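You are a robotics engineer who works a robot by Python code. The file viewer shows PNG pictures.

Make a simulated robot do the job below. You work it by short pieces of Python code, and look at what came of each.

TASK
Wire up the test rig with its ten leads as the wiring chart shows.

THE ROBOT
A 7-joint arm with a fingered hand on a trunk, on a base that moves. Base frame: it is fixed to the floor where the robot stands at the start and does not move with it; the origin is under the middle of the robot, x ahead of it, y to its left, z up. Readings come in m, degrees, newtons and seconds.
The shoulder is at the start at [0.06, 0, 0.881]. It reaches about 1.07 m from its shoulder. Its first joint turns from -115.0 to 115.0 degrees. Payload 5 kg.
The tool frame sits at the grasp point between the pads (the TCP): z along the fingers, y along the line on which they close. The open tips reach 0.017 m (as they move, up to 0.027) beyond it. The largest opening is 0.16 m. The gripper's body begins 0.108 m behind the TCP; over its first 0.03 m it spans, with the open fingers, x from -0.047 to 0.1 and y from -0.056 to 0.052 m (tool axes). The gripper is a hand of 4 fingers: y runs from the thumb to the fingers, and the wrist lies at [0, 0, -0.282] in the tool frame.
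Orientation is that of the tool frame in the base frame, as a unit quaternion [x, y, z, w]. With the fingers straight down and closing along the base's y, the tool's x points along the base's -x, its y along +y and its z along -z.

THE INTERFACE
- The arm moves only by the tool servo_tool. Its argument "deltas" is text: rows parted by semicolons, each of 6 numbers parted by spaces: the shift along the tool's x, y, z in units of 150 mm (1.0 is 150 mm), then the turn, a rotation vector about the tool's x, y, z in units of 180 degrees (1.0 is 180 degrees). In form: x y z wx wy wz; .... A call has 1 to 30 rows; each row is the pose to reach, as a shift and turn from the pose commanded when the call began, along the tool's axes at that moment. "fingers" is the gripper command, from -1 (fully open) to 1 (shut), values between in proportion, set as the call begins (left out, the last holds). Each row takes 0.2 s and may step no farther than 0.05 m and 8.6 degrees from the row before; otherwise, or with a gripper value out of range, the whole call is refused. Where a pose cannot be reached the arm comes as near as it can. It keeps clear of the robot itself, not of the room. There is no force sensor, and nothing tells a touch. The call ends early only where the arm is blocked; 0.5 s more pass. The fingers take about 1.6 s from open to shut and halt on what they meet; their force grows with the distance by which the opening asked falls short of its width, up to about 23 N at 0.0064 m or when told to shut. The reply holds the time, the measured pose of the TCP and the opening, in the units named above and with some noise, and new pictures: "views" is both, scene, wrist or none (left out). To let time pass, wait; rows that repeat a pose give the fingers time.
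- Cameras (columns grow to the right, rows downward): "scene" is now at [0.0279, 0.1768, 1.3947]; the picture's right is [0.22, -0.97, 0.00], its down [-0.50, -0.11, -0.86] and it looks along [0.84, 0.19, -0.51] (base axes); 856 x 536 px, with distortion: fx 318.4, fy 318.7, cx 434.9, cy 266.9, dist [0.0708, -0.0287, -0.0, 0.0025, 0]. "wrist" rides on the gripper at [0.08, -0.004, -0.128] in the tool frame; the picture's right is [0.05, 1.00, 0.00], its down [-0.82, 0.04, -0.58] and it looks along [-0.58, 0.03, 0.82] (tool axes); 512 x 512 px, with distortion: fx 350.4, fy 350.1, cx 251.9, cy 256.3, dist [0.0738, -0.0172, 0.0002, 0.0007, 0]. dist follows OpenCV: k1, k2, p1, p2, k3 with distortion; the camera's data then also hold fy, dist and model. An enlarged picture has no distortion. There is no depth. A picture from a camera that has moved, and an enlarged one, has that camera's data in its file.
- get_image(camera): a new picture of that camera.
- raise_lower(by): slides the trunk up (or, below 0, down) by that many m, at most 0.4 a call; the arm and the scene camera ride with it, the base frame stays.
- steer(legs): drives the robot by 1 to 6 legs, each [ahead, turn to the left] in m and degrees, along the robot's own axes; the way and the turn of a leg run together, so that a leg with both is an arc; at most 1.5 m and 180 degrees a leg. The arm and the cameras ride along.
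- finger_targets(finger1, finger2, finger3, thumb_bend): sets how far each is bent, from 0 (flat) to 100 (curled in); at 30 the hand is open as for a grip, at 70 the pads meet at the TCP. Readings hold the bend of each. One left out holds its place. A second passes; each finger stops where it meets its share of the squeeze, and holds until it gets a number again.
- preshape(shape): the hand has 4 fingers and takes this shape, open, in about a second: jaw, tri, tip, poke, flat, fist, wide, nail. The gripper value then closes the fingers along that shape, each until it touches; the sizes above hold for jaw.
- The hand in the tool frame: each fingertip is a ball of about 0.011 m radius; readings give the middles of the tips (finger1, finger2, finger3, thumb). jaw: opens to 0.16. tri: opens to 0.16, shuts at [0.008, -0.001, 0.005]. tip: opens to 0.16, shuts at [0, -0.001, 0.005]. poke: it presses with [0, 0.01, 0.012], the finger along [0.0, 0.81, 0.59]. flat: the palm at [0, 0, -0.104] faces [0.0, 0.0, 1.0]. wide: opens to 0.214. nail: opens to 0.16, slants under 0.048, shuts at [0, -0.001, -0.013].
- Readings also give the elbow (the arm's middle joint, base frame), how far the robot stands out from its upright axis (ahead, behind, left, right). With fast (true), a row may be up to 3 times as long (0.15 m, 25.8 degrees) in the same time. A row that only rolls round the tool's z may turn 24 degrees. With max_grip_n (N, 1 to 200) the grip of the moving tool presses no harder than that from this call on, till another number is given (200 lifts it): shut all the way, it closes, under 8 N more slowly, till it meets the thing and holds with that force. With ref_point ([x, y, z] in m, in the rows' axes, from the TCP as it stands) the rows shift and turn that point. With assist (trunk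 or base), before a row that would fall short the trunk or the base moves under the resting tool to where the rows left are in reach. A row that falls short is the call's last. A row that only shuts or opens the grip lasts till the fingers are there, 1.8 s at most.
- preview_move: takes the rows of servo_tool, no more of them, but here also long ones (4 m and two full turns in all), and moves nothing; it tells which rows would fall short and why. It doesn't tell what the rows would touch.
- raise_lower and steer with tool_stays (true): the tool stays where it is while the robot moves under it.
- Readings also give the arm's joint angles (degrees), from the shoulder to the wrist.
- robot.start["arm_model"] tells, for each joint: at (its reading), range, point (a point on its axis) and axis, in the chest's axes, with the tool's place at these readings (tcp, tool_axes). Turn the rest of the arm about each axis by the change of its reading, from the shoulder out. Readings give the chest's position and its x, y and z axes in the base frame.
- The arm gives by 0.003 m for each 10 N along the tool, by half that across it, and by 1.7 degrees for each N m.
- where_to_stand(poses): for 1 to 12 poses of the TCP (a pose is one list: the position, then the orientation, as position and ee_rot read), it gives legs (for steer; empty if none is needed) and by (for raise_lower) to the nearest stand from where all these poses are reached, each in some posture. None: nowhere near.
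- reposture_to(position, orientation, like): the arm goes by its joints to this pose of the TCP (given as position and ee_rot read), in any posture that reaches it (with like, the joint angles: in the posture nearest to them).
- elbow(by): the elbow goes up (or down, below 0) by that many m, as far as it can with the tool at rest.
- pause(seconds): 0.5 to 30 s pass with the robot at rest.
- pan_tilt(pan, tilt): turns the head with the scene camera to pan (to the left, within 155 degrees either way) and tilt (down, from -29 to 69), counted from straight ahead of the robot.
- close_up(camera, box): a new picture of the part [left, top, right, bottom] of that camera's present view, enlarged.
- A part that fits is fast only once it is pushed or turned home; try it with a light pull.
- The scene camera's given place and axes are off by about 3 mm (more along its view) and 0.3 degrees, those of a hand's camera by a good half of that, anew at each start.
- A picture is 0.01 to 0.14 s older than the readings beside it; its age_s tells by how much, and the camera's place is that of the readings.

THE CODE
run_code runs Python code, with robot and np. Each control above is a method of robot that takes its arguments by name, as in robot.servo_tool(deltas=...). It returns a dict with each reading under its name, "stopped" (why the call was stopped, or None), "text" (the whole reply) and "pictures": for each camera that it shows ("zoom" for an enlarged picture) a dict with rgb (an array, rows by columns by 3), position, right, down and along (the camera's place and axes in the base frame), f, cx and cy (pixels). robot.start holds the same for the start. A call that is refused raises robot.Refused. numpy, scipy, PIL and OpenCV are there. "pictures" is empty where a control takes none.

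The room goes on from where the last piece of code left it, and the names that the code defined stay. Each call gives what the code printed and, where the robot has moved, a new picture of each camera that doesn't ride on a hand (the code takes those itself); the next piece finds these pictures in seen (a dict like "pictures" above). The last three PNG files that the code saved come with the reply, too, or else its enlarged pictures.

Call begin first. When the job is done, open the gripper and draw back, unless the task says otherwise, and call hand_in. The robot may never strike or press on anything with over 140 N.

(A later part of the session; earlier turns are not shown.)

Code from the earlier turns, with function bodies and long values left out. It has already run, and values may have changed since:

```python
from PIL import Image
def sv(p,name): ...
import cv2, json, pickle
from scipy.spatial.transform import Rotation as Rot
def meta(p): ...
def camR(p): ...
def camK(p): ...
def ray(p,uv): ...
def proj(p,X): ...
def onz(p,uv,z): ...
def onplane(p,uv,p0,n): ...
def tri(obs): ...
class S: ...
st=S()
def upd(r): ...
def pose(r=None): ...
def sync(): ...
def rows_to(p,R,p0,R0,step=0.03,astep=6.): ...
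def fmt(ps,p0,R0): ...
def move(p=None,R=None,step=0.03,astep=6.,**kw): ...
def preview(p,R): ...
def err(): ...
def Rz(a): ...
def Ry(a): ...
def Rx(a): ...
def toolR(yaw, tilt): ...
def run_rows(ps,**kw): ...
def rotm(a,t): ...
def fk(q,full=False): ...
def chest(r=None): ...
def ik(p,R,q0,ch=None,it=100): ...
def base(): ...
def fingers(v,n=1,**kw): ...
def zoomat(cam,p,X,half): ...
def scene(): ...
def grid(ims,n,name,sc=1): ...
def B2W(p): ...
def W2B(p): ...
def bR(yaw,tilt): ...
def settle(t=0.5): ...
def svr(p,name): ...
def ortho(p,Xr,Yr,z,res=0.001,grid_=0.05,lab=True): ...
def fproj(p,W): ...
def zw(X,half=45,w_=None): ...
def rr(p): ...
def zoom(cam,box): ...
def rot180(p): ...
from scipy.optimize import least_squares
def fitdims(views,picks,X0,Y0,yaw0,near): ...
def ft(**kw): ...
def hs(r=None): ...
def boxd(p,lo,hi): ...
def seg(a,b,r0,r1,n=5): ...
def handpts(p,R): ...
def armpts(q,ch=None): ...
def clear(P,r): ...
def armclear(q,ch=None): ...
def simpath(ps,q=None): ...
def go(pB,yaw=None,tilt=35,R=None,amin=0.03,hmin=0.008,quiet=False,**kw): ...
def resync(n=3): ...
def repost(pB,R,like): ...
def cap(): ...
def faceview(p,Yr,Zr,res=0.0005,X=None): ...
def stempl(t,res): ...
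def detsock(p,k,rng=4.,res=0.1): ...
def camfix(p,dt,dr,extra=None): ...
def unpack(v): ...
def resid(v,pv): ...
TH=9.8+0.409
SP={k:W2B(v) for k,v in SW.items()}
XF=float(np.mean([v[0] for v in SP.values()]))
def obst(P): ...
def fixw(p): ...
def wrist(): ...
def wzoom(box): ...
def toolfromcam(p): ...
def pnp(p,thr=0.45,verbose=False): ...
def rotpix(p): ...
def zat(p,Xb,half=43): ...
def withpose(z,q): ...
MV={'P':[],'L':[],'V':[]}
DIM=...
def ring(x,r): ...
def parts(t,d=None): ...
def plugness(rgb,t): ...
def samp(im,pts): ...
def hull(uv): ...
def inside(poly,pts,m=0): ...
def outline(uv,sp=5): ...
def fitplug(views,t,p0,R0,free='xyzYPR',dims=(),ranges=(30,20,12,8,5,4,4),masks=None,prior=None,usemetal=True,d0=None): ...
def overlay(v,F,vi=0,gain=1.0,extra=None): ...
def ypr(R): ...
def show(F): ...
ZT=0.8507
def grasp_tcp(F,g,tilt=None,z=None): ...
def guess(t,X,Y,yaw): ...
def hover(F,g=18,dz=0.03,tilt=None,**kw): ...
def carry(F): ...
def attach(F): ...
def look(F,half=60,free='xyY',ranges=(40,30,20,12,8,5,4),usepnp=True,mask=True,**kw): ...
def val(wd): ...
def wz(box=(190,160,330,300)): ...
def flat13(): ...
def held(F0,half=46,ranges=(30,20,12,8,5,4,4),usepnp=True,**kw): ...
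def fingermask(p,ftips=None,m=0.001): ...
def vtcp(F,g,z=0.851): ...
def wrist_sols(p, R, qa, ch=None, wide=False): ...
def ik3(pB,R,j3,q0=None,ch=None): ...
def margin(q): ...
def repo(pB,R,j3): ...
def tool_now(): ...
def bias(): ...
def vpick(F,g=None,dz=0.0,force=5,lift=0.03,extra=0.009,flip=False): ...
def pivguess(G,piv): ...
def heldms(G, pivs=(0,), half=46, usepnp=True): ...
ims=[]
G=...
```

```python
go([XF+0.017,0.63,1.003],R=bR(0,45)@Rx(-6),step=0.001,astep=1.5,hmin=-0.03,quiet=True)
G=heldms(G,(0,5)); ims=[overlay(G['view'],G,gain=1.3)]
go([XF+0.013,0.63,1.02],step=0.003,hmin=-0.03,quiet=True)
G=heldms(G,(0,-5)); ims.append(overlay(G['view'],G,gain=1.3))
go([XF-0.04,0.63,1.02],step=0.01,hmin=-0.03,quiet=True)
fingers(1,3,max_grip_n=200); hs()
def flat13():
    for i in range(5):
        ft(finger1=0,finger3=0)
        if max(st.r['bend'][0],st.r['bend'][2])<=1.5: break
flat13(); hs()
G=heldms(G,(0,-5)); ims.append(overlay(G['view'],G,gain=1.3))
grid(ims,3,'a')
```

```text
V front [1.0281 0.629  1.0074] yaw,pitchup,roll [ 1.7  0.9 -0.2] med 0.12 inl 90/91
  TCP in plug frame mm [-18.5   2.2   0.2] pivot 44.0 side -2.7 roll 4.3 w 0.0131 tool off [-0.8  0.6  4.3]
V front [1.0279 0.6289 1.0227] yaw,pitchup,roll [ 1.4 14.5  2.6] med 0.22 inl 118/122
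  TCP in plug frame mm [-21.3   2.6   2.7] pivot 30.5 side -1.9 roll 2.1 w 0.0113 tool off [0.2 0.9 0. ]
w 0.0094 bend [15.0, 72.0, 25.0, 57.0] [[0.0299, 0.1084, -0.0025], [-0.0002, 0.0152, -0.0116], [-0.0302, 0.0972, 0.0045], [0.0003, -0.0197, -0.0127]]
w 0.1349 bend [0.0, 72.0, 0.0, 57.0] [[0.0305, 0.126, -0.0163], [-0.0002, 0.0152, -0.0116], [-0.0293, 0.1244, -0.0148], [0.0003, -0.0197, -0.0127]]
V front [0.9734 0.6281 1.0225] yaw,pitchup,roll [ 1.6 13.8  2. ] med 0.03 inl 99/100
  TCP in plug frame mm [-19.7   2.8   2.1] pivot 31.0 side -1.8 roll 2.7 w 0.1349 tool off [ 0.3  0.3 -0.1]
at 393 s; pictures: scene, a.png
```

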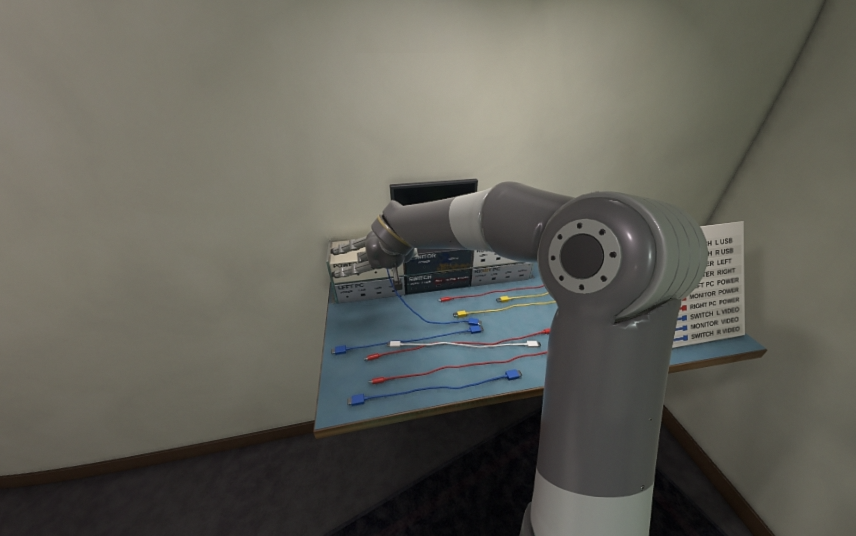

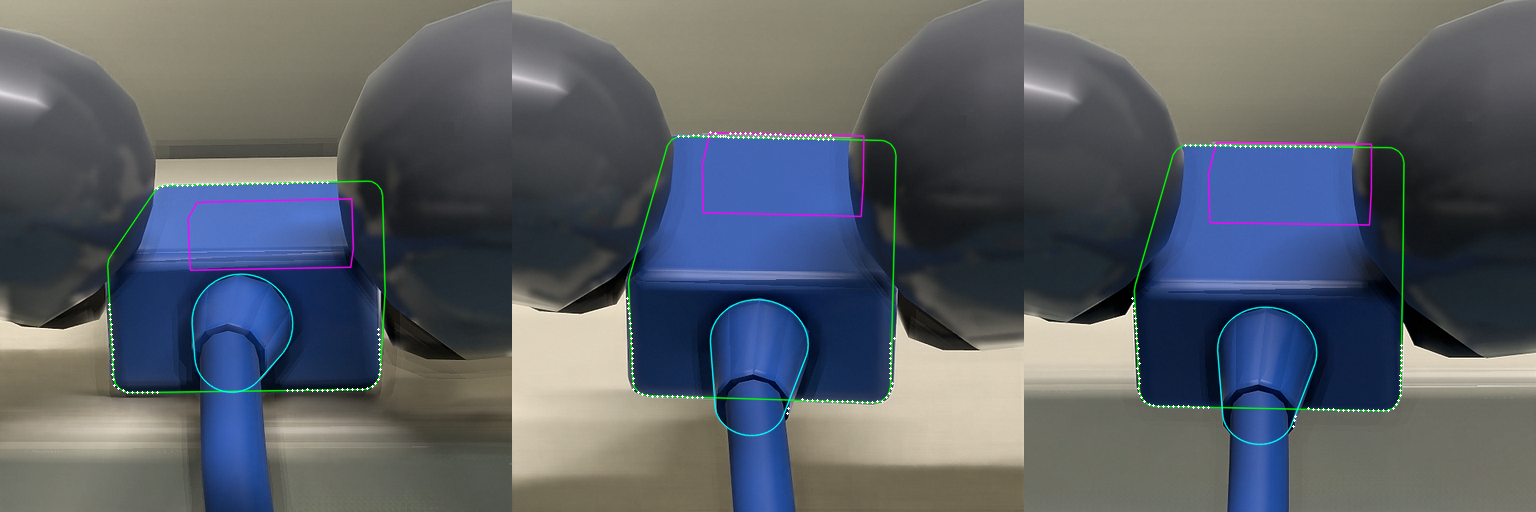

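```python
def nailprior(Rtool,sig=0.6):
    return lambda p,R: np.array([np.degrees(R[:,1]@Rtool[:,0])/sig*1.5])
def heldms(G,pivs=(0,),half=46,usepnp=True,prior=True):
    settle(); w=wrist(); q,n,x=pnp(w) if usepnp else (w,0,0); t,R=toolfromcam(q)
    cen=t+R@(G['tp']-G['tR'][:,0]*0.016)
    z=rot180(withpose(zat(q,W2B(cen),half),q)); z['raw']=q; M=fingermask(z); best=None
    for dp in pivs:
        H=pivguess(G,G['piv']+dp)
        try: K=fitplug([z],G['t'],t+R@H['tp'],R@H['tR'],free='xyzYPR' if G['t']!='P' else 'xyzYP',ranges=(25,15,10,6,4,4),masks=[M],prior=nailprior(R) if prior else None)
        except Exception as e: continue
        if best is None or K['inl']>best['inl']+2: best=K
    if best is None: best=carry(G); best.update(med=9,inl=0,n=0,C=[])
    K=best; K['view']=z; K['w']=q; K['npnp']=n; show(K)
    K['tp']=R.T@(K['p']-t); K['tR']=R.T@K['R']; K['tool']=(t,R); a=K['tR'][:,0]; K['piv']=np.degrees(np.arctan2(a[2],-a[0]))
    print('  TCP in plug mm',np.round(K['tR'].T@(-K['tp'])*1000,1),'piv %.1f'%K['piv'],'side %.1f'%np.degrees(np.arcsin(a[1])),'roll %.1f'%np.degrees(np.arcsin(K['tR'][1,2])),'tool off',np.round(W2B(t-st.cp)*1000,1),'pnp',n)
    return K
fingers(1,3,max_grip_n=5); hs()
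go([XF+0.011,0.63,1.02],step=0.01,hmin=-0.03,quiet=True)
go([XF+0.011,0.63,1.007],step=0.003,hmin=-0.03,quiet=True)
go([XF+0.015,0.63,1.004],step=0.001,hmin=-0.03,quiet=True)
G=heldms(G,(0,7,14)); ims=[overlay(G['view'],G,gain=1.3)]
fingers(1,3,max_grip_n=200); hs()
G=heldms(G,(0,-5)); ims.append(overlay(G['view'],G,gain=1.3))
go([XF+0.012,0.63,1.02],step=0.003,hmin=-0.03,quiet=True)
go([XF-0.04,0.63,1.02],step=0.01,hmin=-0.03,quiet=True)
flat13(); hs()
G=heldms(G,(0,-5)); ims.append(overlay(G['view'],G,gain=1.3))
grid(ims,3,'a')
```

```text
w 0.0101 bend [12.0, 72.0, 12.0, 57.0] [[0.0296, 0.1107, -0.0043], [-0.0002, 0.0152, -0.0116], [-0.0296, 0.1111, -0.0037], [0.0003, -0.0197, -0.0127]]
V front [1.0269 0.6286 1.0103] yaw,pitchup,roll [ 0.6  8.1 -0.5] med 0.44 inl 87/95
  TCP in plug mm [-20.    2.4   1.4] piv 37.0 side -3.4 roll 5.1 tool off [-1.5  0.8  4.9] pnp 3
w 0.0105 bend [25.0, 72.0, 25.0, 57.0] [[0.0289, 0.0977, 0.0031], [-0.0001, 0.0159, -0.011], [-0.0301, 0.0966, 0.0025], [0.0005, -0.0199, -0.0142]]
V front [1.0266 0.6295 1.0105] yaw,pitchup,roll [2.8 8.1 0.2] med 0.06 inl 93/94
  TCP in plug mm [-19.6   2.2   1.1] piv 37.1 side -1.2 roll 4.0 tool off [-1.4  0.7  4.8] pnp 3
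w 0.1338 bend [0.0, 72.0, 0.0, 58.0] [[0.0299, 0.1259, -0.0161], [-0.0006, 0.0146, -0.0099], [-0.0297, 0.1253, -0.0156], [-0.0001, -0.0203, -0.0126]]
V front [0.9734 0.6283 1.0218] yaw,pitchup,roll [1.9 8.9 2. ] med 0.02 inl 90/90
  TCP in plug mm [-19.6   2.7   1.5] piv 36.0 side -2.0 roll 2.5 tool off [0.4 0.3 0.3] pnp 7
at 406 s; pictures: scene, a.png
```

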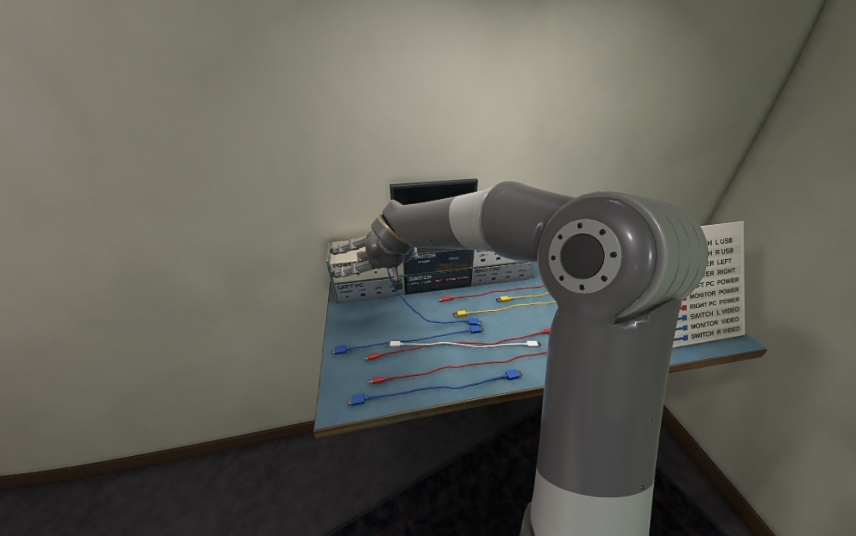

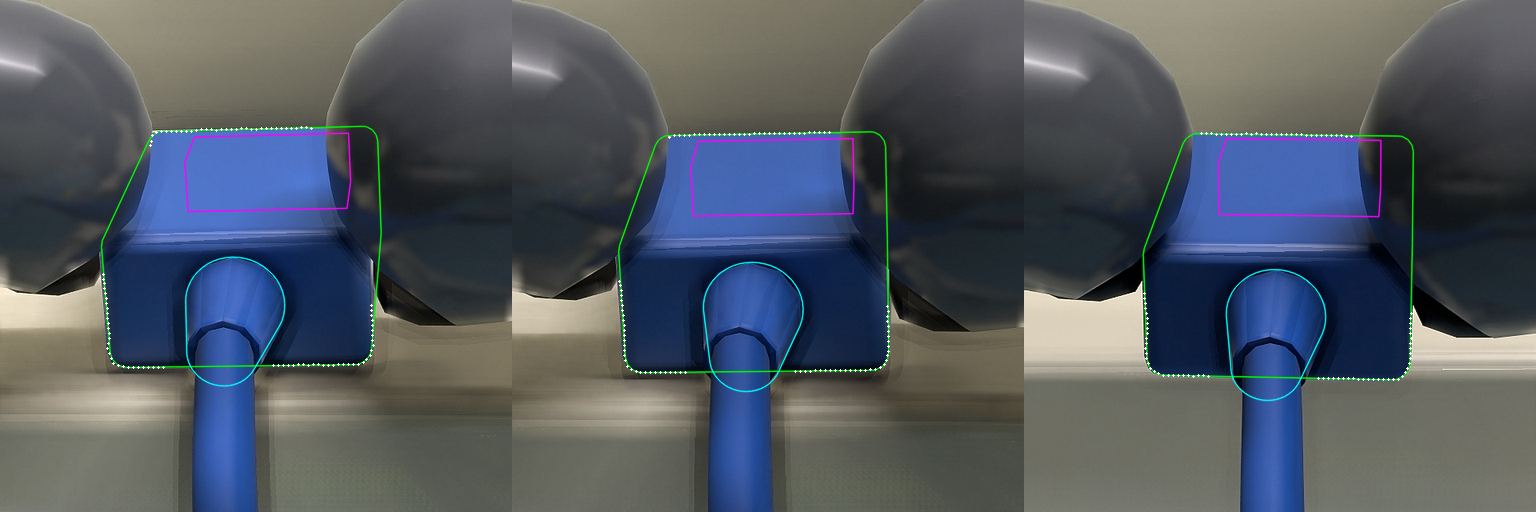

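```python
import inspect
def fitplug(views,t,p0,R0,free='xyzYPR',dims=(),ranges=(30,20,12,8,5,4,4),masks=None,prior=None,usemetal=True,d0=None):
    d=dict(d0 or DIM[t]); p0=np.array(p0,float); R0=np.array(R0)
    PL=[plugness(v['rgb'],t) for v in views]; GR=[np.log(cv2.GaussianBlur(v['rgb'].astype(np.float32),(0,0),0.8)+15) for v in views]
    pt=list(parts(t,d))+[np.vstack([ring(-d['L']-9.5,2.1),ring(-d['L']-14,2.1)])/1000]
    def unp(x):
        a=dict(zip(free,x))
        return p0+Rz(TH)@np.array([a.get(k,0) for k in'xyz'])/1000, Rz(a.get('Y',0))@R0@Ry(a.get('P',0))@Rx(a.get('R',0))
    x=np.zeros(len(free))
    for it,rg in enumerate(ranges):
        p,R=unp(x); C=[]
        for vi,v in enumerate(views):
            uv=[fproj(v,p+q@R.T) for q in pt]; H_,W_=v['rgb'].shape[:2]
            behind=(np.array(v['position'])-p)@R[:,0]<0; bh=uv[0][hull(uv[0])]
            for pi in((0,1,2,3) if rg<=10 else (0,2)):
                if pi==1 and not usemetal: continue
                if pi==3 and not behind: continue
                A,B_,tt,pp,n=outline(uv[pi],5 if pi<2 else 3); ok=(pp>3).all(1)&(pp[:,0]<W_-4)&(pp[:,1]<H_-4)
                inb=inside(bh,pp,3) if pi else np.zeros(len(pp),bool)
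                if pi==0:
                    ok&=~inside(uv[2][hull(uv[2])],pp,4)
                    if not behind: ok&=~inside(uv[1][hull(uv[1])],pp,4)
                    cab=fproj(v,p+np.vstack([ring(-d['L']-5,3.),ring(-d['L']-25,4.)])/1000@R.T); ok&=~inside(cab[hull(cab)],pp,2)
                elif pi==1: ok&=~inside(bh,pp,4)
                else:
                    ok&=(A<48)!=(B_<48)
                    if rg>10 or not behind: ok&=~inb
                if masks is not None and masks[vi] is not None:
                    M=masks[vi]; ok&=(np.linalg.norm(pp[:,None]-M[None,:,:2],axis=2)>M[None,:,2]).all(1)
                if not ok.any(): continue
                A,B_,tt,pp,n,inb=A[ok],B_[ok],tt[ok],pp[ok],n[ok],inb[ok]
                s=np.arange(-rg-2,rg+2.01,0.5); Q=pp[:,None]+s[None,:,None]*n[:,None]
                g=samp(GR[vi],Q); g=np.linalg.norm(g[:,6:-2]-g[:,2:-6],axis=2); s2=s[4:-4]
                sg=g*np.exp(-(s2/(rg*1.2))**2)
                if pi==1: sc=sg
                else:
                    pl=samp(PL[vi],Q)
                    if t=='U' : sc=1.8*pl[:,:-8]*g*(1.25-pl[:,8:])*np.exp(-(s2/(rg*1.5))**2)
                    else: sc=(pl[:,:-8]-pl[:,8:])*(0.3+np.minimum(g,0.7))*np.exp(-(s2/(rg*2))**2)
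                    sc=np.where(inb[:,None],sg*1.2,sc)
                sc=cv2.blur(sc.astype(np.float32),(3,1)); j=sc.argmax(1); good=sc.max(1)>0.15
                C.append((vi,pi,A[good],B_[good],tt[good],(pp+s2[j][:,None]*n)[good],n[good]))
        def f(x):
            p,R=unp(x); out=[]
            for vi,pi,A,B_,tt,e,n in C:
                X=pt[pi][A]*(1-tt[:,None])+pt[pi][B_]*tt[:,None]
                if len(X): out.append(((fproj(views[vi],p+X@R.T)-e)*n).sum(1)*(1,0.7,0.4,0.35)[pi])
            pr=prior(p,R) if prior else np.zeros(0)
            return np.r_[np.concatenate(out),pr,x*0.01]
        o=least_squares(f,x,loss='soft_l1' if rg>6 else 'cauchy',f_scale=max(1,rg/5)); x=o.x
    p,R=unp(x); n_=sum(len(c[2]) for c in C); rs=np.abs(o.fun[:n_])
    return dict(p=p,R=R,d=d,t=t,C=C,med=float(np.median(rs)),inl=int((rs<1.5).sum()),n=n_)
def tool_for(G,sock,gap,dy=0,dz=0,yaw=0,pitch=0,roll=0):
    # tool pose that puts the metal tip 'gap' mm in front of the socket; rotations about the tip
    Rp=Rz(TH+yaw)@Ry(-pitch)@Rx(roll)
    if G['t']=='P':
        l=np.array([0,1.,0]); a=G['tR'][:,0]; l=l-a*(l@a); l/=np.linalg.norm(l); tR=np.array([a,l,np.cross(a,l)]).T
    else: tR=G['tR']
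    R=Rp@tR.T; tipw=B2W(SP[sock]+np.array([-gap,dy,dz])/1000)
    tipt=G['tp']+G['tR'][:,0]*DIM[G['t']]['ML']/1000
    return W2B(tipw-R@tipt),R
def tiperr(G,sock): return (W2B(G['p']+G['R'][:,0]*DIM[G['t']]['ML']/1000)-SP[sock])*1000
def idle(pB,R):
    f_=np.array(st.r['fingertips']); a=np.array(pB)+W2B(R@f_[2]); b=np.array(pB)+W2B(R@f_[0])
    return 'finger3 to face %.1f mm, finger1 over bench %.1f mm'%((XF-a[0]-0.0105)*1000,(b[2]-ZT-0.0105)*1000)
G=heldms(G)
p,R=tool_for(G,'L_V',-9); print(idle(p,R))
p,R=tool_for(G,'L_V',30,dz=10); go([0.92,0.62,0.96],R=R,step=0.015,hmin=-0.01); go(p,R=R,step=0.012,hmin=-0.01)
p,R=tool_for(G,'L_V',15); go(p,R=R,step=0.008,hmin=-0.02)
G=heldms(G); print(tiperr(G,'L_V')); grid([overlay(G['view'],G,gain=1.5),rr(G['w'])],2,'a')
```

```text
V front [0.9738 0.629  1.0217] yaw,pitchup,roll [3.7 9.2 2.5] med 0.14 inl 142/146
  TCP in plug mm [-19.9   2.6   1.6] piv 35.9 side -0.2 roll 1.8 tool off [0.4 0.3 0.3] pnp 7
finger3 to face -5.0 mm, finger1 over bench 14.7 mm
at [0.9205 0.6198 0.9591] q [ 29.  25.  51. 104. -62.  38. -47.] arm ('rig', 0.237) err [ 0.5 -0.2 -0.9]
at [0.9337 0.6106 0.8861] q [ 22.  30.  42. 106. -72.  30. -35.] arm ('table', 0.175) err [-0.6 -0.2 -0.5]
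at [0.9489 0.6101 0.8763] q [ 21.  33.  40. 103. -73.  31. -35.] arm ('table', 0.166) err [-0.4 -0.7 -0.3]
V front [0.9678 0.6078 0.8751] yaw,pitchup,roll [-0.8 -0.6 -0.3] med 0.36 inl 144/145
  TCP in plug mm [-18.2   2.7   0.9] piv 36.3 side -1.0 roll 2.0 tool off [ 0.4 -0.  -0.4] pnp 5
[-16.4409  -0.5072   0.1021]
at 412 s; pictures: scene, a.png
```

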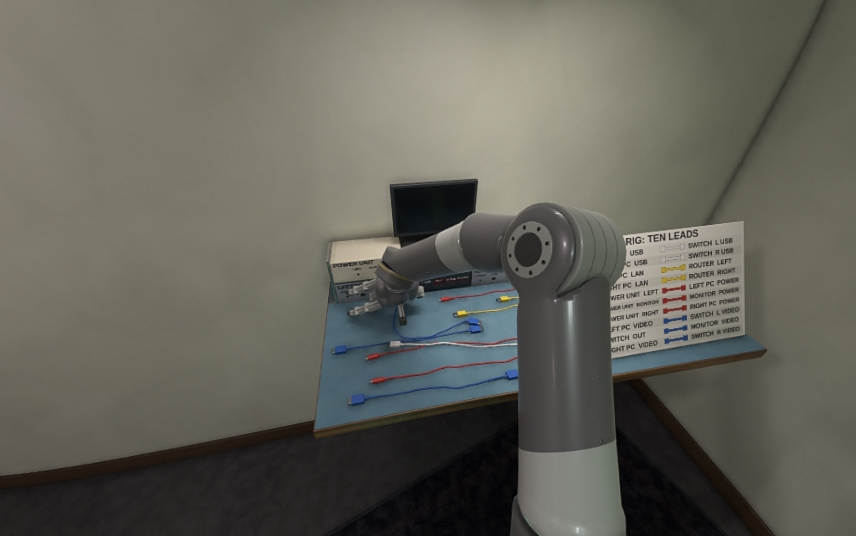

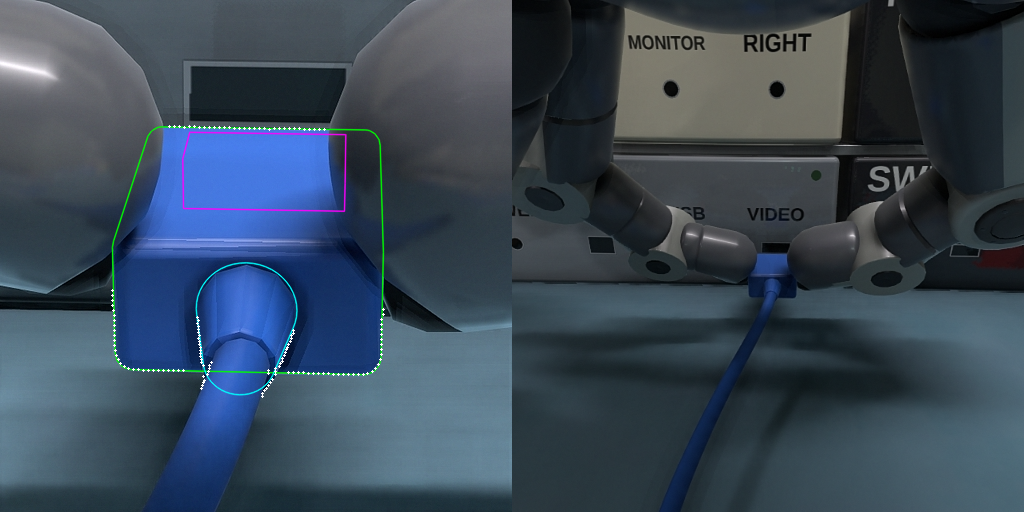

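```python
def refine(im,e,n):
    s=np.arange(-4.5,4.51,0.25); pr=samp(im,e[:,None]+s[None,:,None]*n[:,None])
    a=pr[:,:5].mean(1); b=pr[:,-5:].mean(1); d=b-a; u=((pr-a[:,None])*d[:,None]).sum(2)/((d*d).sum(1)[:,None]+1e-6)
    off=np.zeros(len(e))
    for i in range(len(e)):
        c=np.where((u[i,:-1]<0.5)&(u[i,1:]>=0.5))[0]
        if len(c):
            k=c[np.abs(s[c]).argmin()]; off[i]=s[k]+0.25*(0.5-u[i,k])/(u[i,k+1]-u[i,k])
    return e+np.clip(off,-2.5,2.5)[:,None]*n
def fitplug(views,t,p0,R0,free='xyzYPR',dims=(),ranges=(30,20,12,8,5,4,4),masks=None,prior=None,usemetal=True,d0=None):
    d=dict(d0 or DIM[t]); p0=np.array(p0,float); R0=np.array(R0)
    PL=[plugness(v['rgb'],t) for v in views]; LI=[cv2.GaussianBlur(v['rgb'].astype(np.float32),(0,0),0.8) for v in views]; GR=[np.log(l+15) for l in LI]
    pt0=parts(t,d)
    def unp(x):
        a=dict(zip(list(free)+['d'+k for k in dims],x)); dd=dict(d)
        for k in dims: dd[k]=d[k]+a['d'+k]
        if t=='P': dd['H']=dd['W']; dd['MH']=dd['MW']
        return p0+Rz(TH)@np.array([a.get(k,0) for k in'xyz'])/1000, Rz(a.get('Y',0))@R0@Ry(a.get('P',0))@Rx(a.get('R',0)),dd,(parts(t,dd) if dims else pt0)
    x=np.zeros(len(free)+len(dims))
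    for it,rg in enumerate(ranges):
        p,R,dd,pt=unp(x); C=[]
        for vi,v in enumerate(views):
            uv=[fproj(v,p+q@R.T) for q in pt]; H_,W_=v['rgb'].shape[:2]
            behind=(np.array(v['position'])-p)@R[:,0]<0; bh=uv[0][hull(uv[0])]
            for pi in((0,1,2) if rg<=10 else (0,2)):
                if pi==1 and not usemetal: continue
                A,B_,tt,pp,n=outline(uv[pi],4 if pi<2 else 3); ok=(pp>3).all(1)&(pp[:,0]<W_-4)&(pp[:,1]<H_-4)
                inb=inside(bh,pp,3) if pi else np.zeros(len(pp),bool)
                if pi==0:
                    ok&=~inside(uv[2][hull(uv[2])],pp,4)
                    if not behind: ok&=~inside(uv[1][hull(uv[1])],pp,4)
                    cab=fproj(v,p+np.vstack([ring(-d['L']-5,3.),ring(-d['L']-25,4.5)])/1000@R.T); ok&=~inside(cab[hull(cab)],pp,2)
                elif pi==1: ok&=~inside(bh,pp,4)
                else:
                    ok&=(A<48)!=(B_<48)
                    if rg>10 or not behind: ok&=~inb
                if masks is not None and masks[vi] is not None:
                    M=masks[vi]; ok&=(np.linalg.norm(pp[:,None]-M[None,:,:2],axis=2)>M[None,:,2]).all(1)
                if not ok.any(): continue
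                A,B_,tt,pp,n,inb=A[ok],B_[ok],tt[ok],pp[ok],n[ok],inb[ok]
                s=np.arange(-rg-2,rg+2.01,0.5); Q=pp[:,None]+s[None,:,None]*n[:,None]
                g=samp(GR[vi],Q); g=np.linalg.norm(g[:,6:-2]-g[:,2:-6],axis=2); s2=s[4:-4]
                sg=g*np.exp(-(s2/(rg*1.2))**2)
                if pi==1: sc=sg
                else:
                    pl=samp(PL[vi],Q)
                    if t=='U' : sc=1.8*pl[:,:-8]*g*(1.25-pl[:,8:])*np.exp(-(s2/(rg*1.5))**2)
                    else: sc=(pl[:,:-8]-pl[:,8:])*(0.3+np.minimum(g,0.7))*np.exp(-(s2/(rg*2))**2)
                    sc=np.where(inb[:,None],sg*1.2,sc)
                sc=cv2.blur(sc.astype(np.float32),(3,1)); j=sc.argmax(1); good=sc.max(1)>0.15
                if not good.any(): continue
                e=(pp+s2[j][:,None]*n)[good]
                if rg<=6: e=refine(LI[vi],e,n[good])
                C.append((vi,pi,A[good],B_[good],tt[good],e,n[good]))
        def f(x):
            p,R,dd,pt=unp(x); out=[]
            for vi,pi,A,B_,tt,e,n in C:
                X=pt[pi][A]*(1-tt[:,None])+pt[pi][B_]*tt[:,None]
                out.append(((fproj(views[vi],p+X@R.T)-e)*n).sum(1)*(1,0.7,0.35)[pi])
            pr=prior(p,R) if prior else np.zeros(0)
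            return np.r_[np.concatenate(out),pr,x*0.01]
        o=least_squares(f,x,loss='soft_l1' if rg>6 else 'cauchy',f_scale=max(1,rg/5)); x=o.x
    p,R,dd,pt=unp(x); n_=sum(len(c[2]) for c in C); rs=np.abs(o.fun[:n_])
    return dict(p=p,R=R,d=dd,t=t,C=C,med=float(np.median(rs)),inl=int((rs<1.5).sum()),n=n_)
for t,Xb,yw in (('P',[0.9437,0.4715,0.857],92),('L',[0.8703,0.4376,0.857],91),('V',[0.8052,0.391,0.856],-90),('U',[0.7261,0.2606,0.855],-101)):
    K=fitplug(MV[t],t,B2W(Xb),Rz(TH+yw),free='xyzYP',dims=('L','W','ML','MW')+(('H','MH') if t!='P' else ()),ranges=(10,8,6,4,4)); show(K); print({k:round(float(v),2) for k,v in K['d'].items()})
```

```text
P front [0.9437 0.4715 0.8571] yaw,pitchup,roll [92.4  0.2 -0. ] med 0.22 inl 573/580
{'L': 27.28, 'W': 11.96, 'H': 11.96, 'ML': 9.02, 'MW': 5.49, 'MH': 5.49}
L front [0.8703 0.4376 0.8572] yaw,pitchup,roll [90.9 -0.  -0. ] med 0.47 inl 628/709
{'L': 23.98, 'W': 14.75, 'H': 13.1, 'ML': 13.11, 'MW': 11.73, 'MH': 8.0, 'C': 2.1, 'CZ': 2.0, 'CY': 0.3}
V front [0.8052 0.391  0.8561] yaw,pitchup,roll [-90.4   0.3  -0. ] med 0.61 inl 630/758
{'L': 27.0, 'W': 19.73, 'H': 11.09, 'ML': 9.03, 'MW': 13.86, 'MH': 4.97}
U front [0.7261 0.2607 0.8549] yaw,pitchup,roll [-100.9    0.5    0. ] med 0.40 inl 675/763
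{'L': 26.05, 'W': 15.84, 'H': 8.92, 'ML': 9.08, 'MW': 11.37, 'MH': 5.67}
at 412 s; pictures: none, as the robot has not moved
```

```python
DIM['V'].update(W=19.9,ML=9.0); DIM['U'].update(W=15.9,H=8.9,ML=9.0); DIM['L'].update(W=14.85); DIM['P'].update(W=12,H=12,ML=9.0)
G=heldms(G); print(tiperr(G,'L_V'))
p,R=tool_for(G,'L_V',4); print(idle(p+[0.013,0,0],R)); go(p,R=R,step=0.004,hmin=-0.03,quiet=True)
G=heldms(G); e=tiperr(G,'L_V'); print(e)
p=W2B(st.cp)-np.array([0,e[1],e[2]])/1000; gap=-e[0]
ims=[]
for d in (1,-1,-3,-5):
    go(p+[(gap-d)/1000,0,0],step=0.001,hmin=-0.03,quiet=True); G=heldms(G); print('cmd depth',-d,tiperr(G,'L_V')); ims.append(overlay(G['view'],G,gain=1.5))
grid(ims[1:],3,'a')
```

```text
V front [0.9679 0.608  0.875 ] yaw,pitchup,roll [-0.3 -0.6 -0.3] med 0.34 inl 145/147
  TCP in plug mm [-18.4   2.6   1. ] piv 36.3 side -0.5 roll 1.9 tool off [ 0.3 -0.  -0.4] pnp 5
[-16.4273  -0.2082   0.0023]
finger3 to face -5.7 mm, finger1 over bench 14.2 mm
V front [0.9798 0.6087 0.8746] yaw,pitchup,roll [ 0.3 -0.1  0. ] med 0.35 inl 144/149
  TCP in plug mm [-17.6   2.6   0.6] piv 36.5 side -0.3 roll 2.0 tool off [ 0.2  0.5 -0.7] pnp 5
[-4.5702  0.5919 -0.3822]
V front [0.9833 0.6081 0.8751] yaw,pitchup,roll [-0.4  0.2  0.5] med 0.23 inl 147/149
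  TCP in plug mm [-17.5   2.7   0.7] piv 36.1 side -0.9 roll 1.5 tool off [ 0.2  0.7 -0.5] pnp 4
cmd depth -1 [-1.0551 -0.1755  0.2399]
V front [0.9847 0.6079 0.8752] yaw,pitchup,roll [-0.2  0.1  0.5] med 0.17 inl 148/148
  TCP in plug mm [-17.5   2.7   0.7] piv 36.2 side -0.7 roll 1.5 tool off [-0.3  0.5 -0.4] pnp 4
cmd depth 1 [ 0.369  -0.2743  0.2796]
V front [0.9856 0.6079 0.8752] yaw,pitchup,roll [-0.1 -0.1  0.5] med 0.17 inl 148/148
  TCP in plug mm [-17.5   2.7   0.7] piv 36.3 side -0.8 roll 1.6 tool off [-1.4  0.4 -0.4] pnp 4
cmd depth 3 [ 1.2702 -0.3238  0.2703]
V front [0.9869 0.608  0.8753] yaw,pitchup,roll [-0.2 -0.1  0.5] med 0.16 inl 146/149
  TCP in plug mm [-17.4   2.7   0.6] piv 36.2 side -0.8 roll 1.6 tool off [-2.   0.5 -0.3] pnp 4
cmd depth 5 [ 2.5637 -0.162   0.349 ]
at 419 s; pictures: scene, a.png
```

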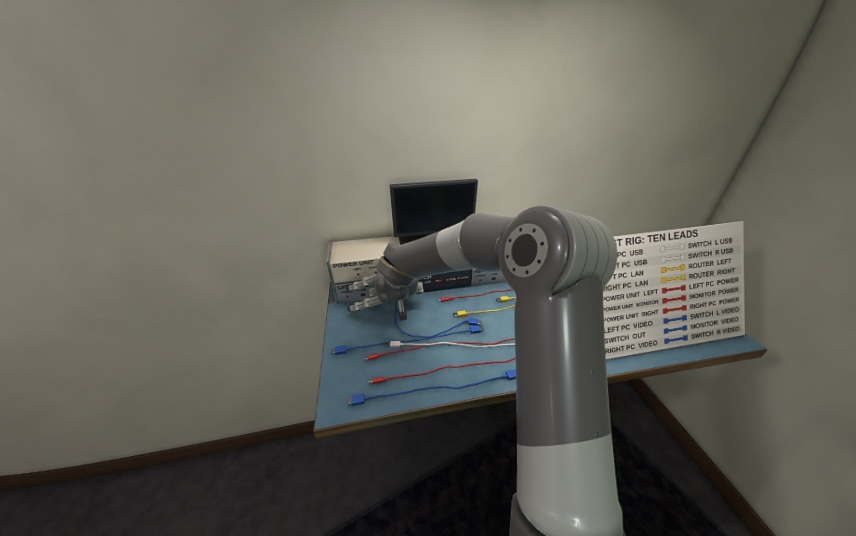

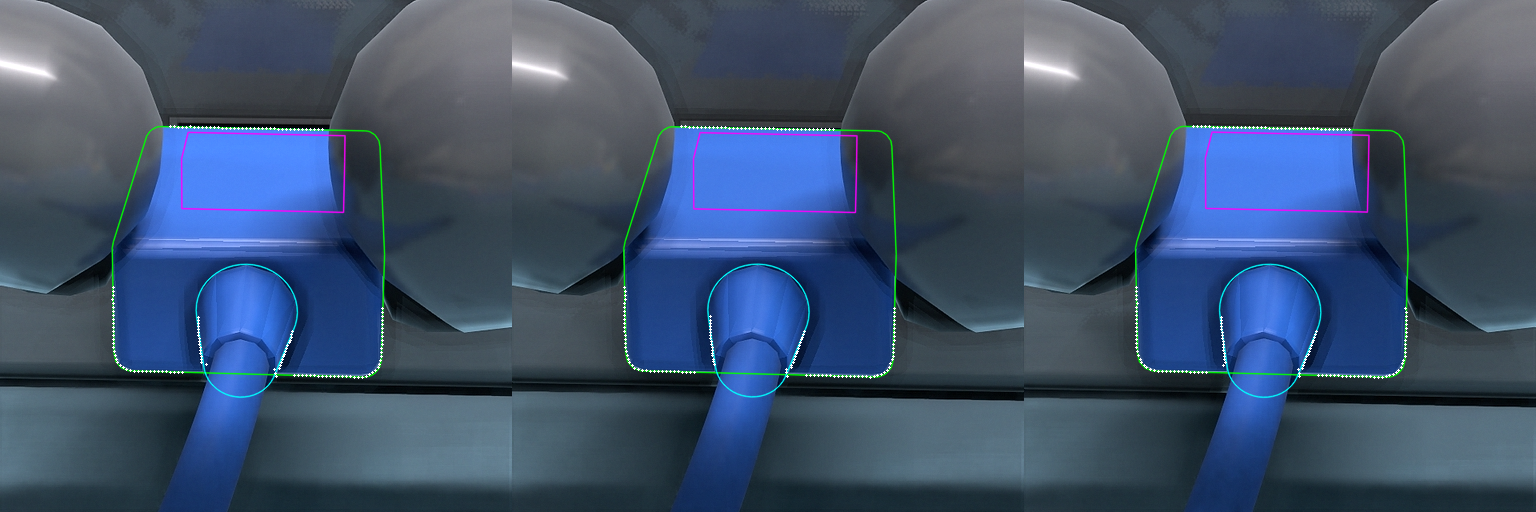

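```python
s=scene(); z1=zoomat('scene',s,B2W([0.98,0.68,0.89]),72); hs()
ims=[]
for d in (-7,-9):
    go(p+[(gap-d)/1000,0,0],step=0.001,hmin=-0.03,quiet=True); G=heldms(G); print('cmd depth',-d,tiperr(G,'L_V')); hs(); print(np.degrees(Rot.from_matrix(G['tool'][1]@st.cR.T).as_rotvec()))
grid([z1,overlay(G['view'],G,gain=1.5)],2,'a')
```

```text
w 0.1345 bend [0.0, 72.0, 0.0, 58.0] [[0.0299, 0.1259, -0.0161], [-0.0006, 0.0146, -0.0099], [-0.0297, 0.1253, -0.0156], [-0.0001, -0.0203, -0.0126]]
V front [0.9876 0.608  0.8753] yaw,pitchup,roll [-0.  -0.2  0.5] med 0.16 inl 146/149
  TCP in plug mm [-17.3   2.6   0.6] piv 36.4 side -0.7 roll 1.5 tool off [-3.2  0.5 -0.4] pnp 4
cmd depth 7 [ 3.286  -0.1396  0.3117]
w 0.1345 bend [0.0, 72.0, 0.0, 58.0] [[0.0299, 0.1259, -0.0161], [-0.0006, 0.0146, -0.0099], [-0.0297, 0.1253, -0.0156], [-0.0001, -0.0203, -0.0126]]
[0.0731 0.1202 0.2178]
V front [0.9886 0.6082 0.8753] yaw,pitchup,roll [-0.2 -0.3  0.5] med 0.15 inl 148/149
  TCP in plug mm [-17.1   2.7   0.5] piv 36.4 side -0.8 roll 1.6 tool off [-4.1  0.7 -0.3] pnp 4
cmd depth 9 [ 4.2244 -0.0485  0.3436]
w 0.1345 bend [0.0, 72.0, 0.0, 58.0] [[0.0299, 0.1259, -0.0161], [-0.0006, 0.0146, -0.0099], [-0.0304, 0.1273, -0.0171], [-0.0001, -0.0203, -0.0126]]
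[0.0631 0.1629 0.1376]
at 422 s; pictures: scene, a.png
```

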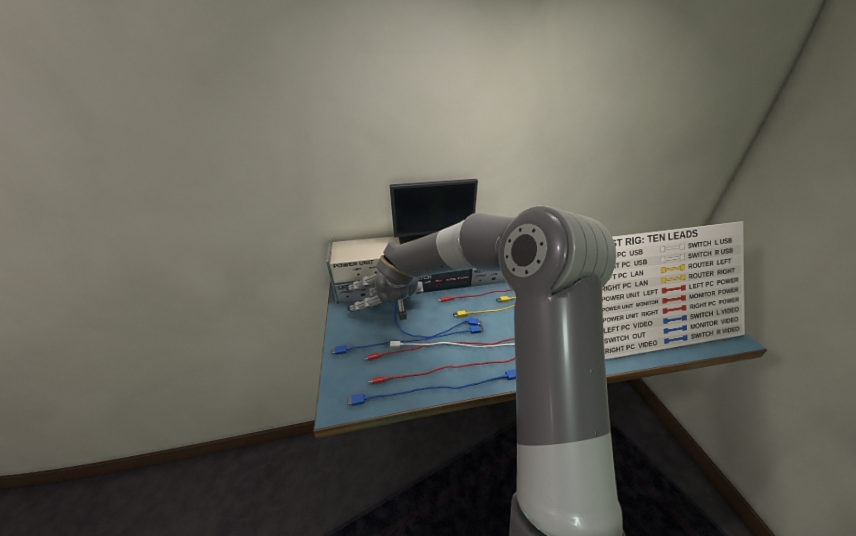

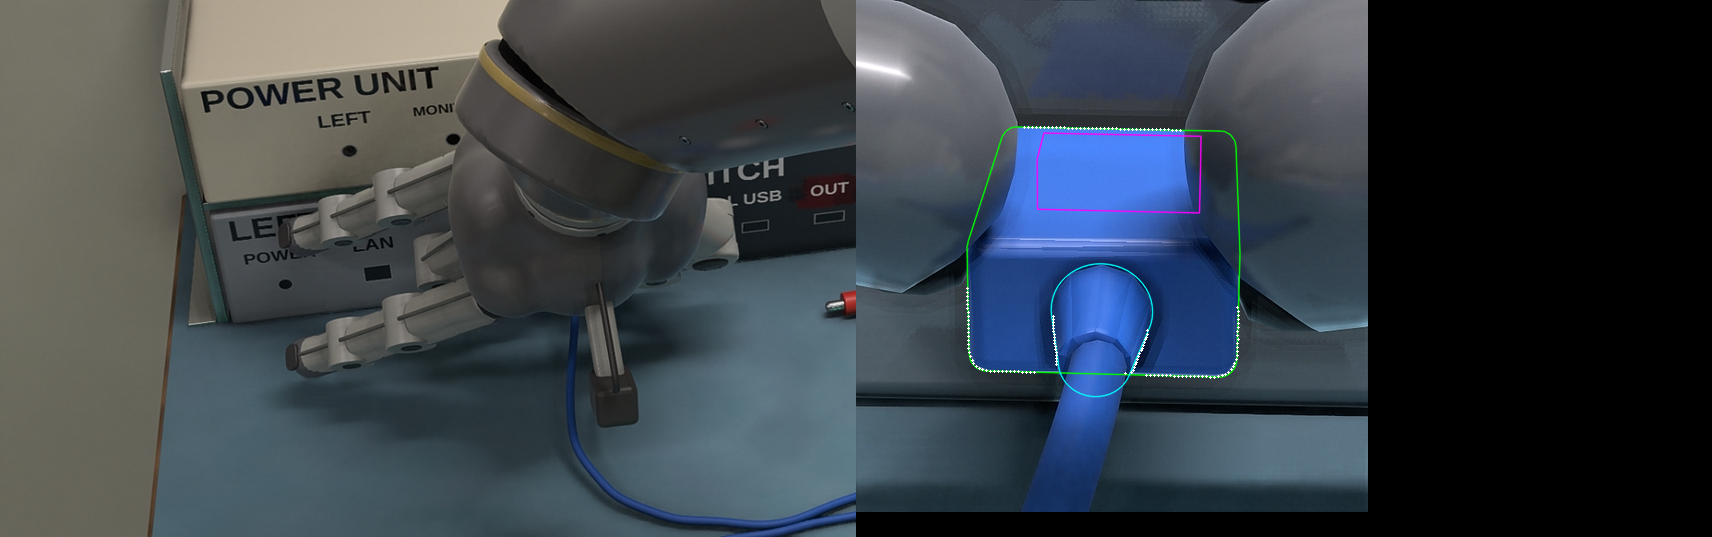

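```python
for d in (-11,-13,-15):
    go(p+[(gap-d)/1000,0,0],step=0.001,hmin=-0.03,quiet=True); G=heldms(G); print('cmd depth',-d,tiperr(G,'L_V')); hs(); print(np.degrees(Rot.from_matrix(G['tool'][1]@st.cR.T).as_rotvec()))
grid([overlay(G['view'],G,gain=1.5)],2,'a')
```

```text
V front [0.9912 0.6081 0.8753] yaw,pitchup,roll [ 0.1 -0.   0.4] med 0.15 inl 149/149
  TCP in plug mm [-17.2   2.6   0.5] piv 36.2 side -0.8 roll 1.6 tool off [-3.5  0.5 -0.4] pnp 4
cmd depth 11 [ 6.8236 -0.067   0.3653]
w 0.1345 bend [0.0, 72.0, 0.0, 58.0] [[0.0299, 0.1259, -0.0161], [-0.0006, 0.0146, -0.0099], [-0.0292, 0.1311, -0.0209], [-0.0001, -0.0203, -0.0126]]
[0.0135 0.0827 0.3357]
V front [0.9925 0.6082 0.8753] yaw,pitchup,roll [ 0.2 -0.7  0.2] med 0.16 inl 144/147
  TCP in plug mm [-17.1   2.8   0.7] piv 37.0 side -1.3 roll 2.0 tool off [-4.2  0.7 -0. ] pnp 4
cmd depth 13 [8.1554 0.089  0.3263]
w 0.1346 bend [0.0, 72.0, 0.0, 57.0] [[0.0299, 0.1259, -0.0161], [-0.0006, 0.0146, -0.0099], [-0.0302, 0.128, -0.018], [-0.0001, -0.0203, -0.0126]]
[ 0.2432 -0.0498  1.057 ]
V front [0.9924 0.6082 0.8754] yaw,pitchup,roll [ 0.2 -0.8  0.1] med 0.16 inl 145/148
  TCP in plug mm [-17.1   2.8   0.7] piv 37.1 side -1.4 roll 2.0 tool off [-6.1  0.7  0. ] pnp 4
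cmd depth 15 [8.1145 0.0851 0.3157]
w 0.1346 bend [0.0, 72.0, 0.0, 57.0] [[0.0299, 0.1259, -0.0161], [-0.0006, 0.0146, -0.0099], [-0.0302, 0.128, -0.018], [-0.0001, -0.0203, -0.0126]]
[ 0.2025 -0.0038  1.1195]
at 425 s; pictures: scene, a.png
```

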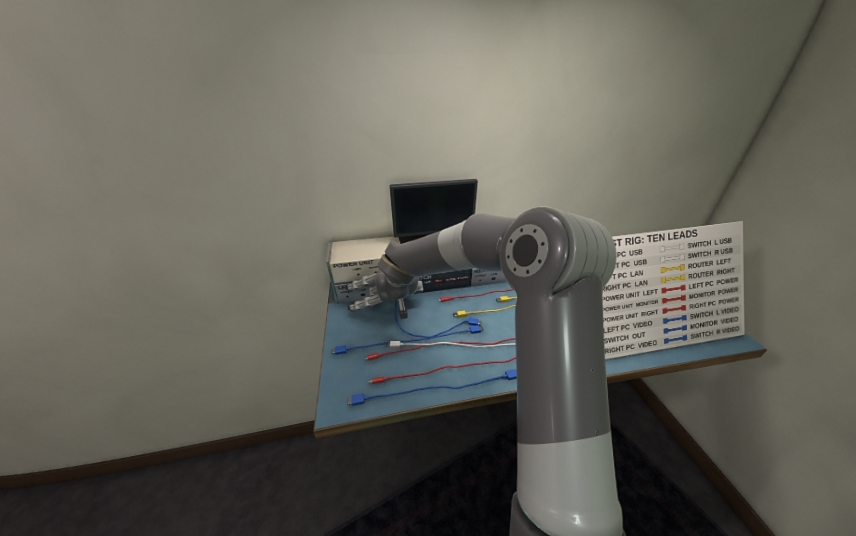

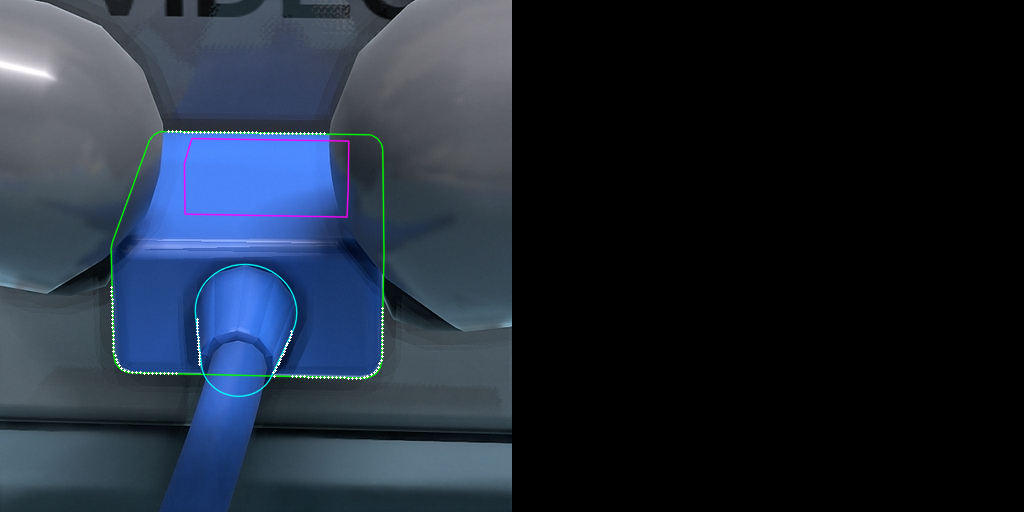

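```python
for d in (-10,-8):
    go(p+[(gap-d)/1000,0,0],step=0.002,hmin=-0.03,quiet=True); G=heldms(G); print('cmd depth',-d,tiperr(G,'L_V'))
go(p+[(gap+9)/1000,0,0],step=0.002,hmin=-0.03,quiet=True)
fingers(val(0.026)); hs()
pp=W2B(st.cp); go(pp+[-0.012,0,0.012],step=0.006,hmin=-0.03,quiet=True); go(pp+[-0.05,0,0.06],step=0.012,hmin=-0.03,quiet=True)
go([0.93,0.608,0.95],0,10)
K=look(dict(t='V',p=B2W(SP['L_V']),R=Rz(TH),d=DIM['V']),50,free='xyzYPR',ranges=(15,10,6,4)); print((W2B(K['p'])-SP['L_V'])*1000)
grid([overlay(K['view'],K,gain=1.5),np.clip(K['view']['rgb']*2.,0,255).astype(np.uint8),rr(K['w'])],3,'a')
```

```text
V front [0.9925 0.6083 0.8754] yaw,pitchup,roll [ 0.3 -0.6  0. ] med 0.15 inl 144/147
  TCP in plug mm [-17.2   2.8   0.9] piv 37.2 side -1.4 roll 2.1 tool off [-1.2  0.8  0.2] pnp 4
cmd depth 10 [8.1738 0.1436 0.3722]
V front [0.9925 0.6083 0.8754] yaw,pitchup,roll [ 0.3 -0.5 -0. ] med 0.17 inl 147/149
  TCP in plug mm [-17.5   2.9   1.1] piv 37.1 side -1.4 roll 2.1 tool off [0.5 1.  0.3] pnp 4
cmd depth 8 [8.203  0.1908 0.3533]
w 0.0264 bend [0.0, 69.0, 0.0, 54.0] [[0.0301, 0.1248, -0.0152], [-0.0001, 0.0234, -0.0125], [-0.0301, 0.127, -0.0175], [0.0, -0.0253, -0.0138]]
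at [0.9305 0.6086 0.9503] q [ 19.  41.  48.  74. -58.  81. -84.] arm ('mon', 0.125) err [0.5 0.6 0.3]
V front [0.9936 0.6082 0.8746] yaw,pitchup,roll [-0.1 -1.  -0.6] med 0.17 inl 191/191
[ 0.2883  0.0416 -0.354 ]
at 434 s; pictures: scene, a.png
```

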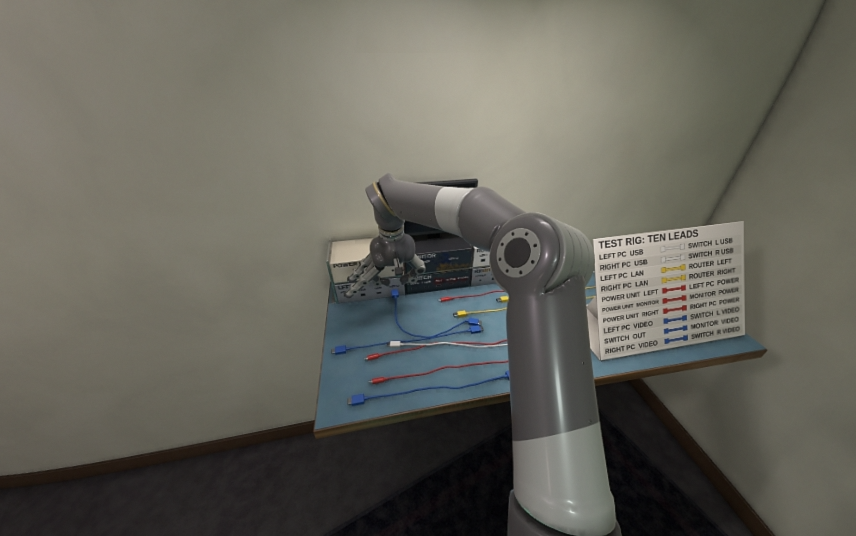

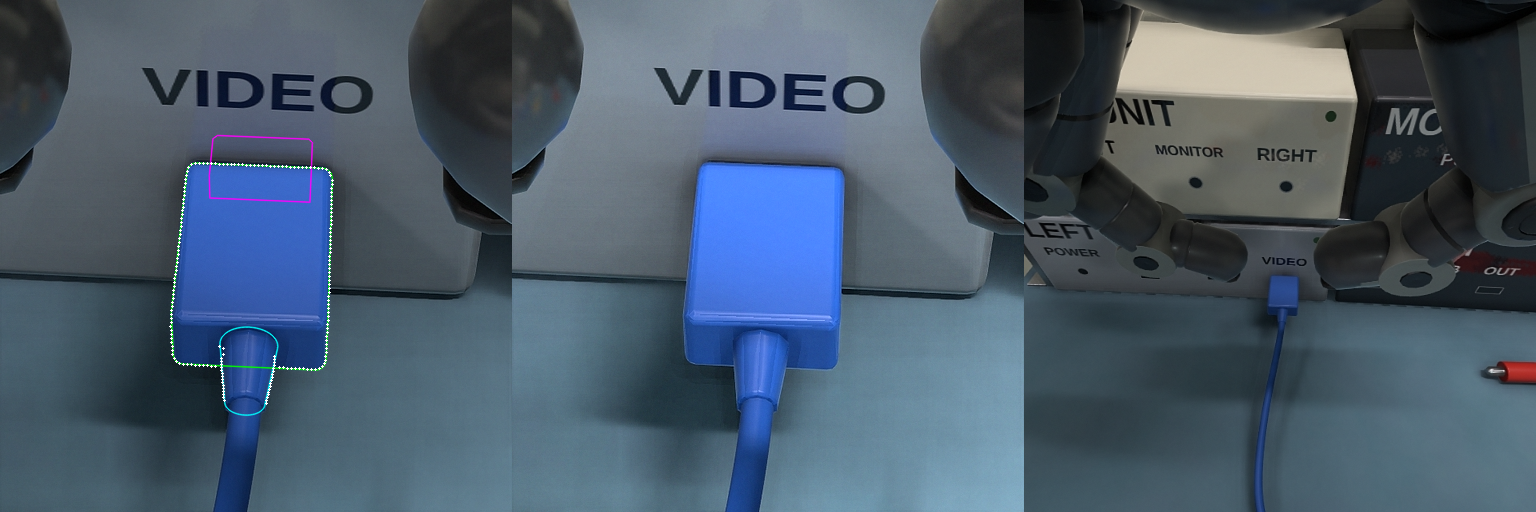

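```python
DIM['V'].update(W=20.0); DIM['U'].update(W=16.0); DIM['L'].update(W=14.95)
DONE={'L_V':'V'}
def lift_to(z=1.03):
    p=W2B(st.cp)
    if p[2]<z-0.005:
        p2=p.copy(); p2[2]=z; p2[0]=min(p[0],0.90); go(p2,hmin=-0.03,quiet=True)
def survey(Yr=(0.10,0.84),Xr=(0.58,1.02),name='s',res=0.0007,park=True):
    if park:
        lift_to(1.03); go([0.72,0.40,1.12],0,15,quiet=True); go([0.62,0.22,1.20],-20,15,quiet=True)
    s=scene(); st.sz=[]; ims=[]
    mid=(Yr[0]+Yr[1])/2
    for a,b in((mid,Yr[1]),(Yr[0],mid)):
        c=np.array([[x,y,ZT] for x in Xr for y in(a,b)]); uv=fproj(s,(Rz(TH)@c.T).T); lo=uv.min(0)-2; hi=uv.max(0)+2
        z=zoom('scene',[lo[0],lo[1],hi[0],hi[1]]); st.sz.append(z); ims.append(ortho(z,Xr,(a,b),ZT+0.005,res))
    h=min(i.shape[0] for i in ims); im=np.hstack([i[:h] for i in ims]); Image.fromarray(im).save(name+'.png'); print('q',np.round(st.r['joint angles']))
survey()
```

```text
q [  80.   -6.   34.   89.  -20.   99. -146.]
at 440 s; pictures: scene, s.png
```

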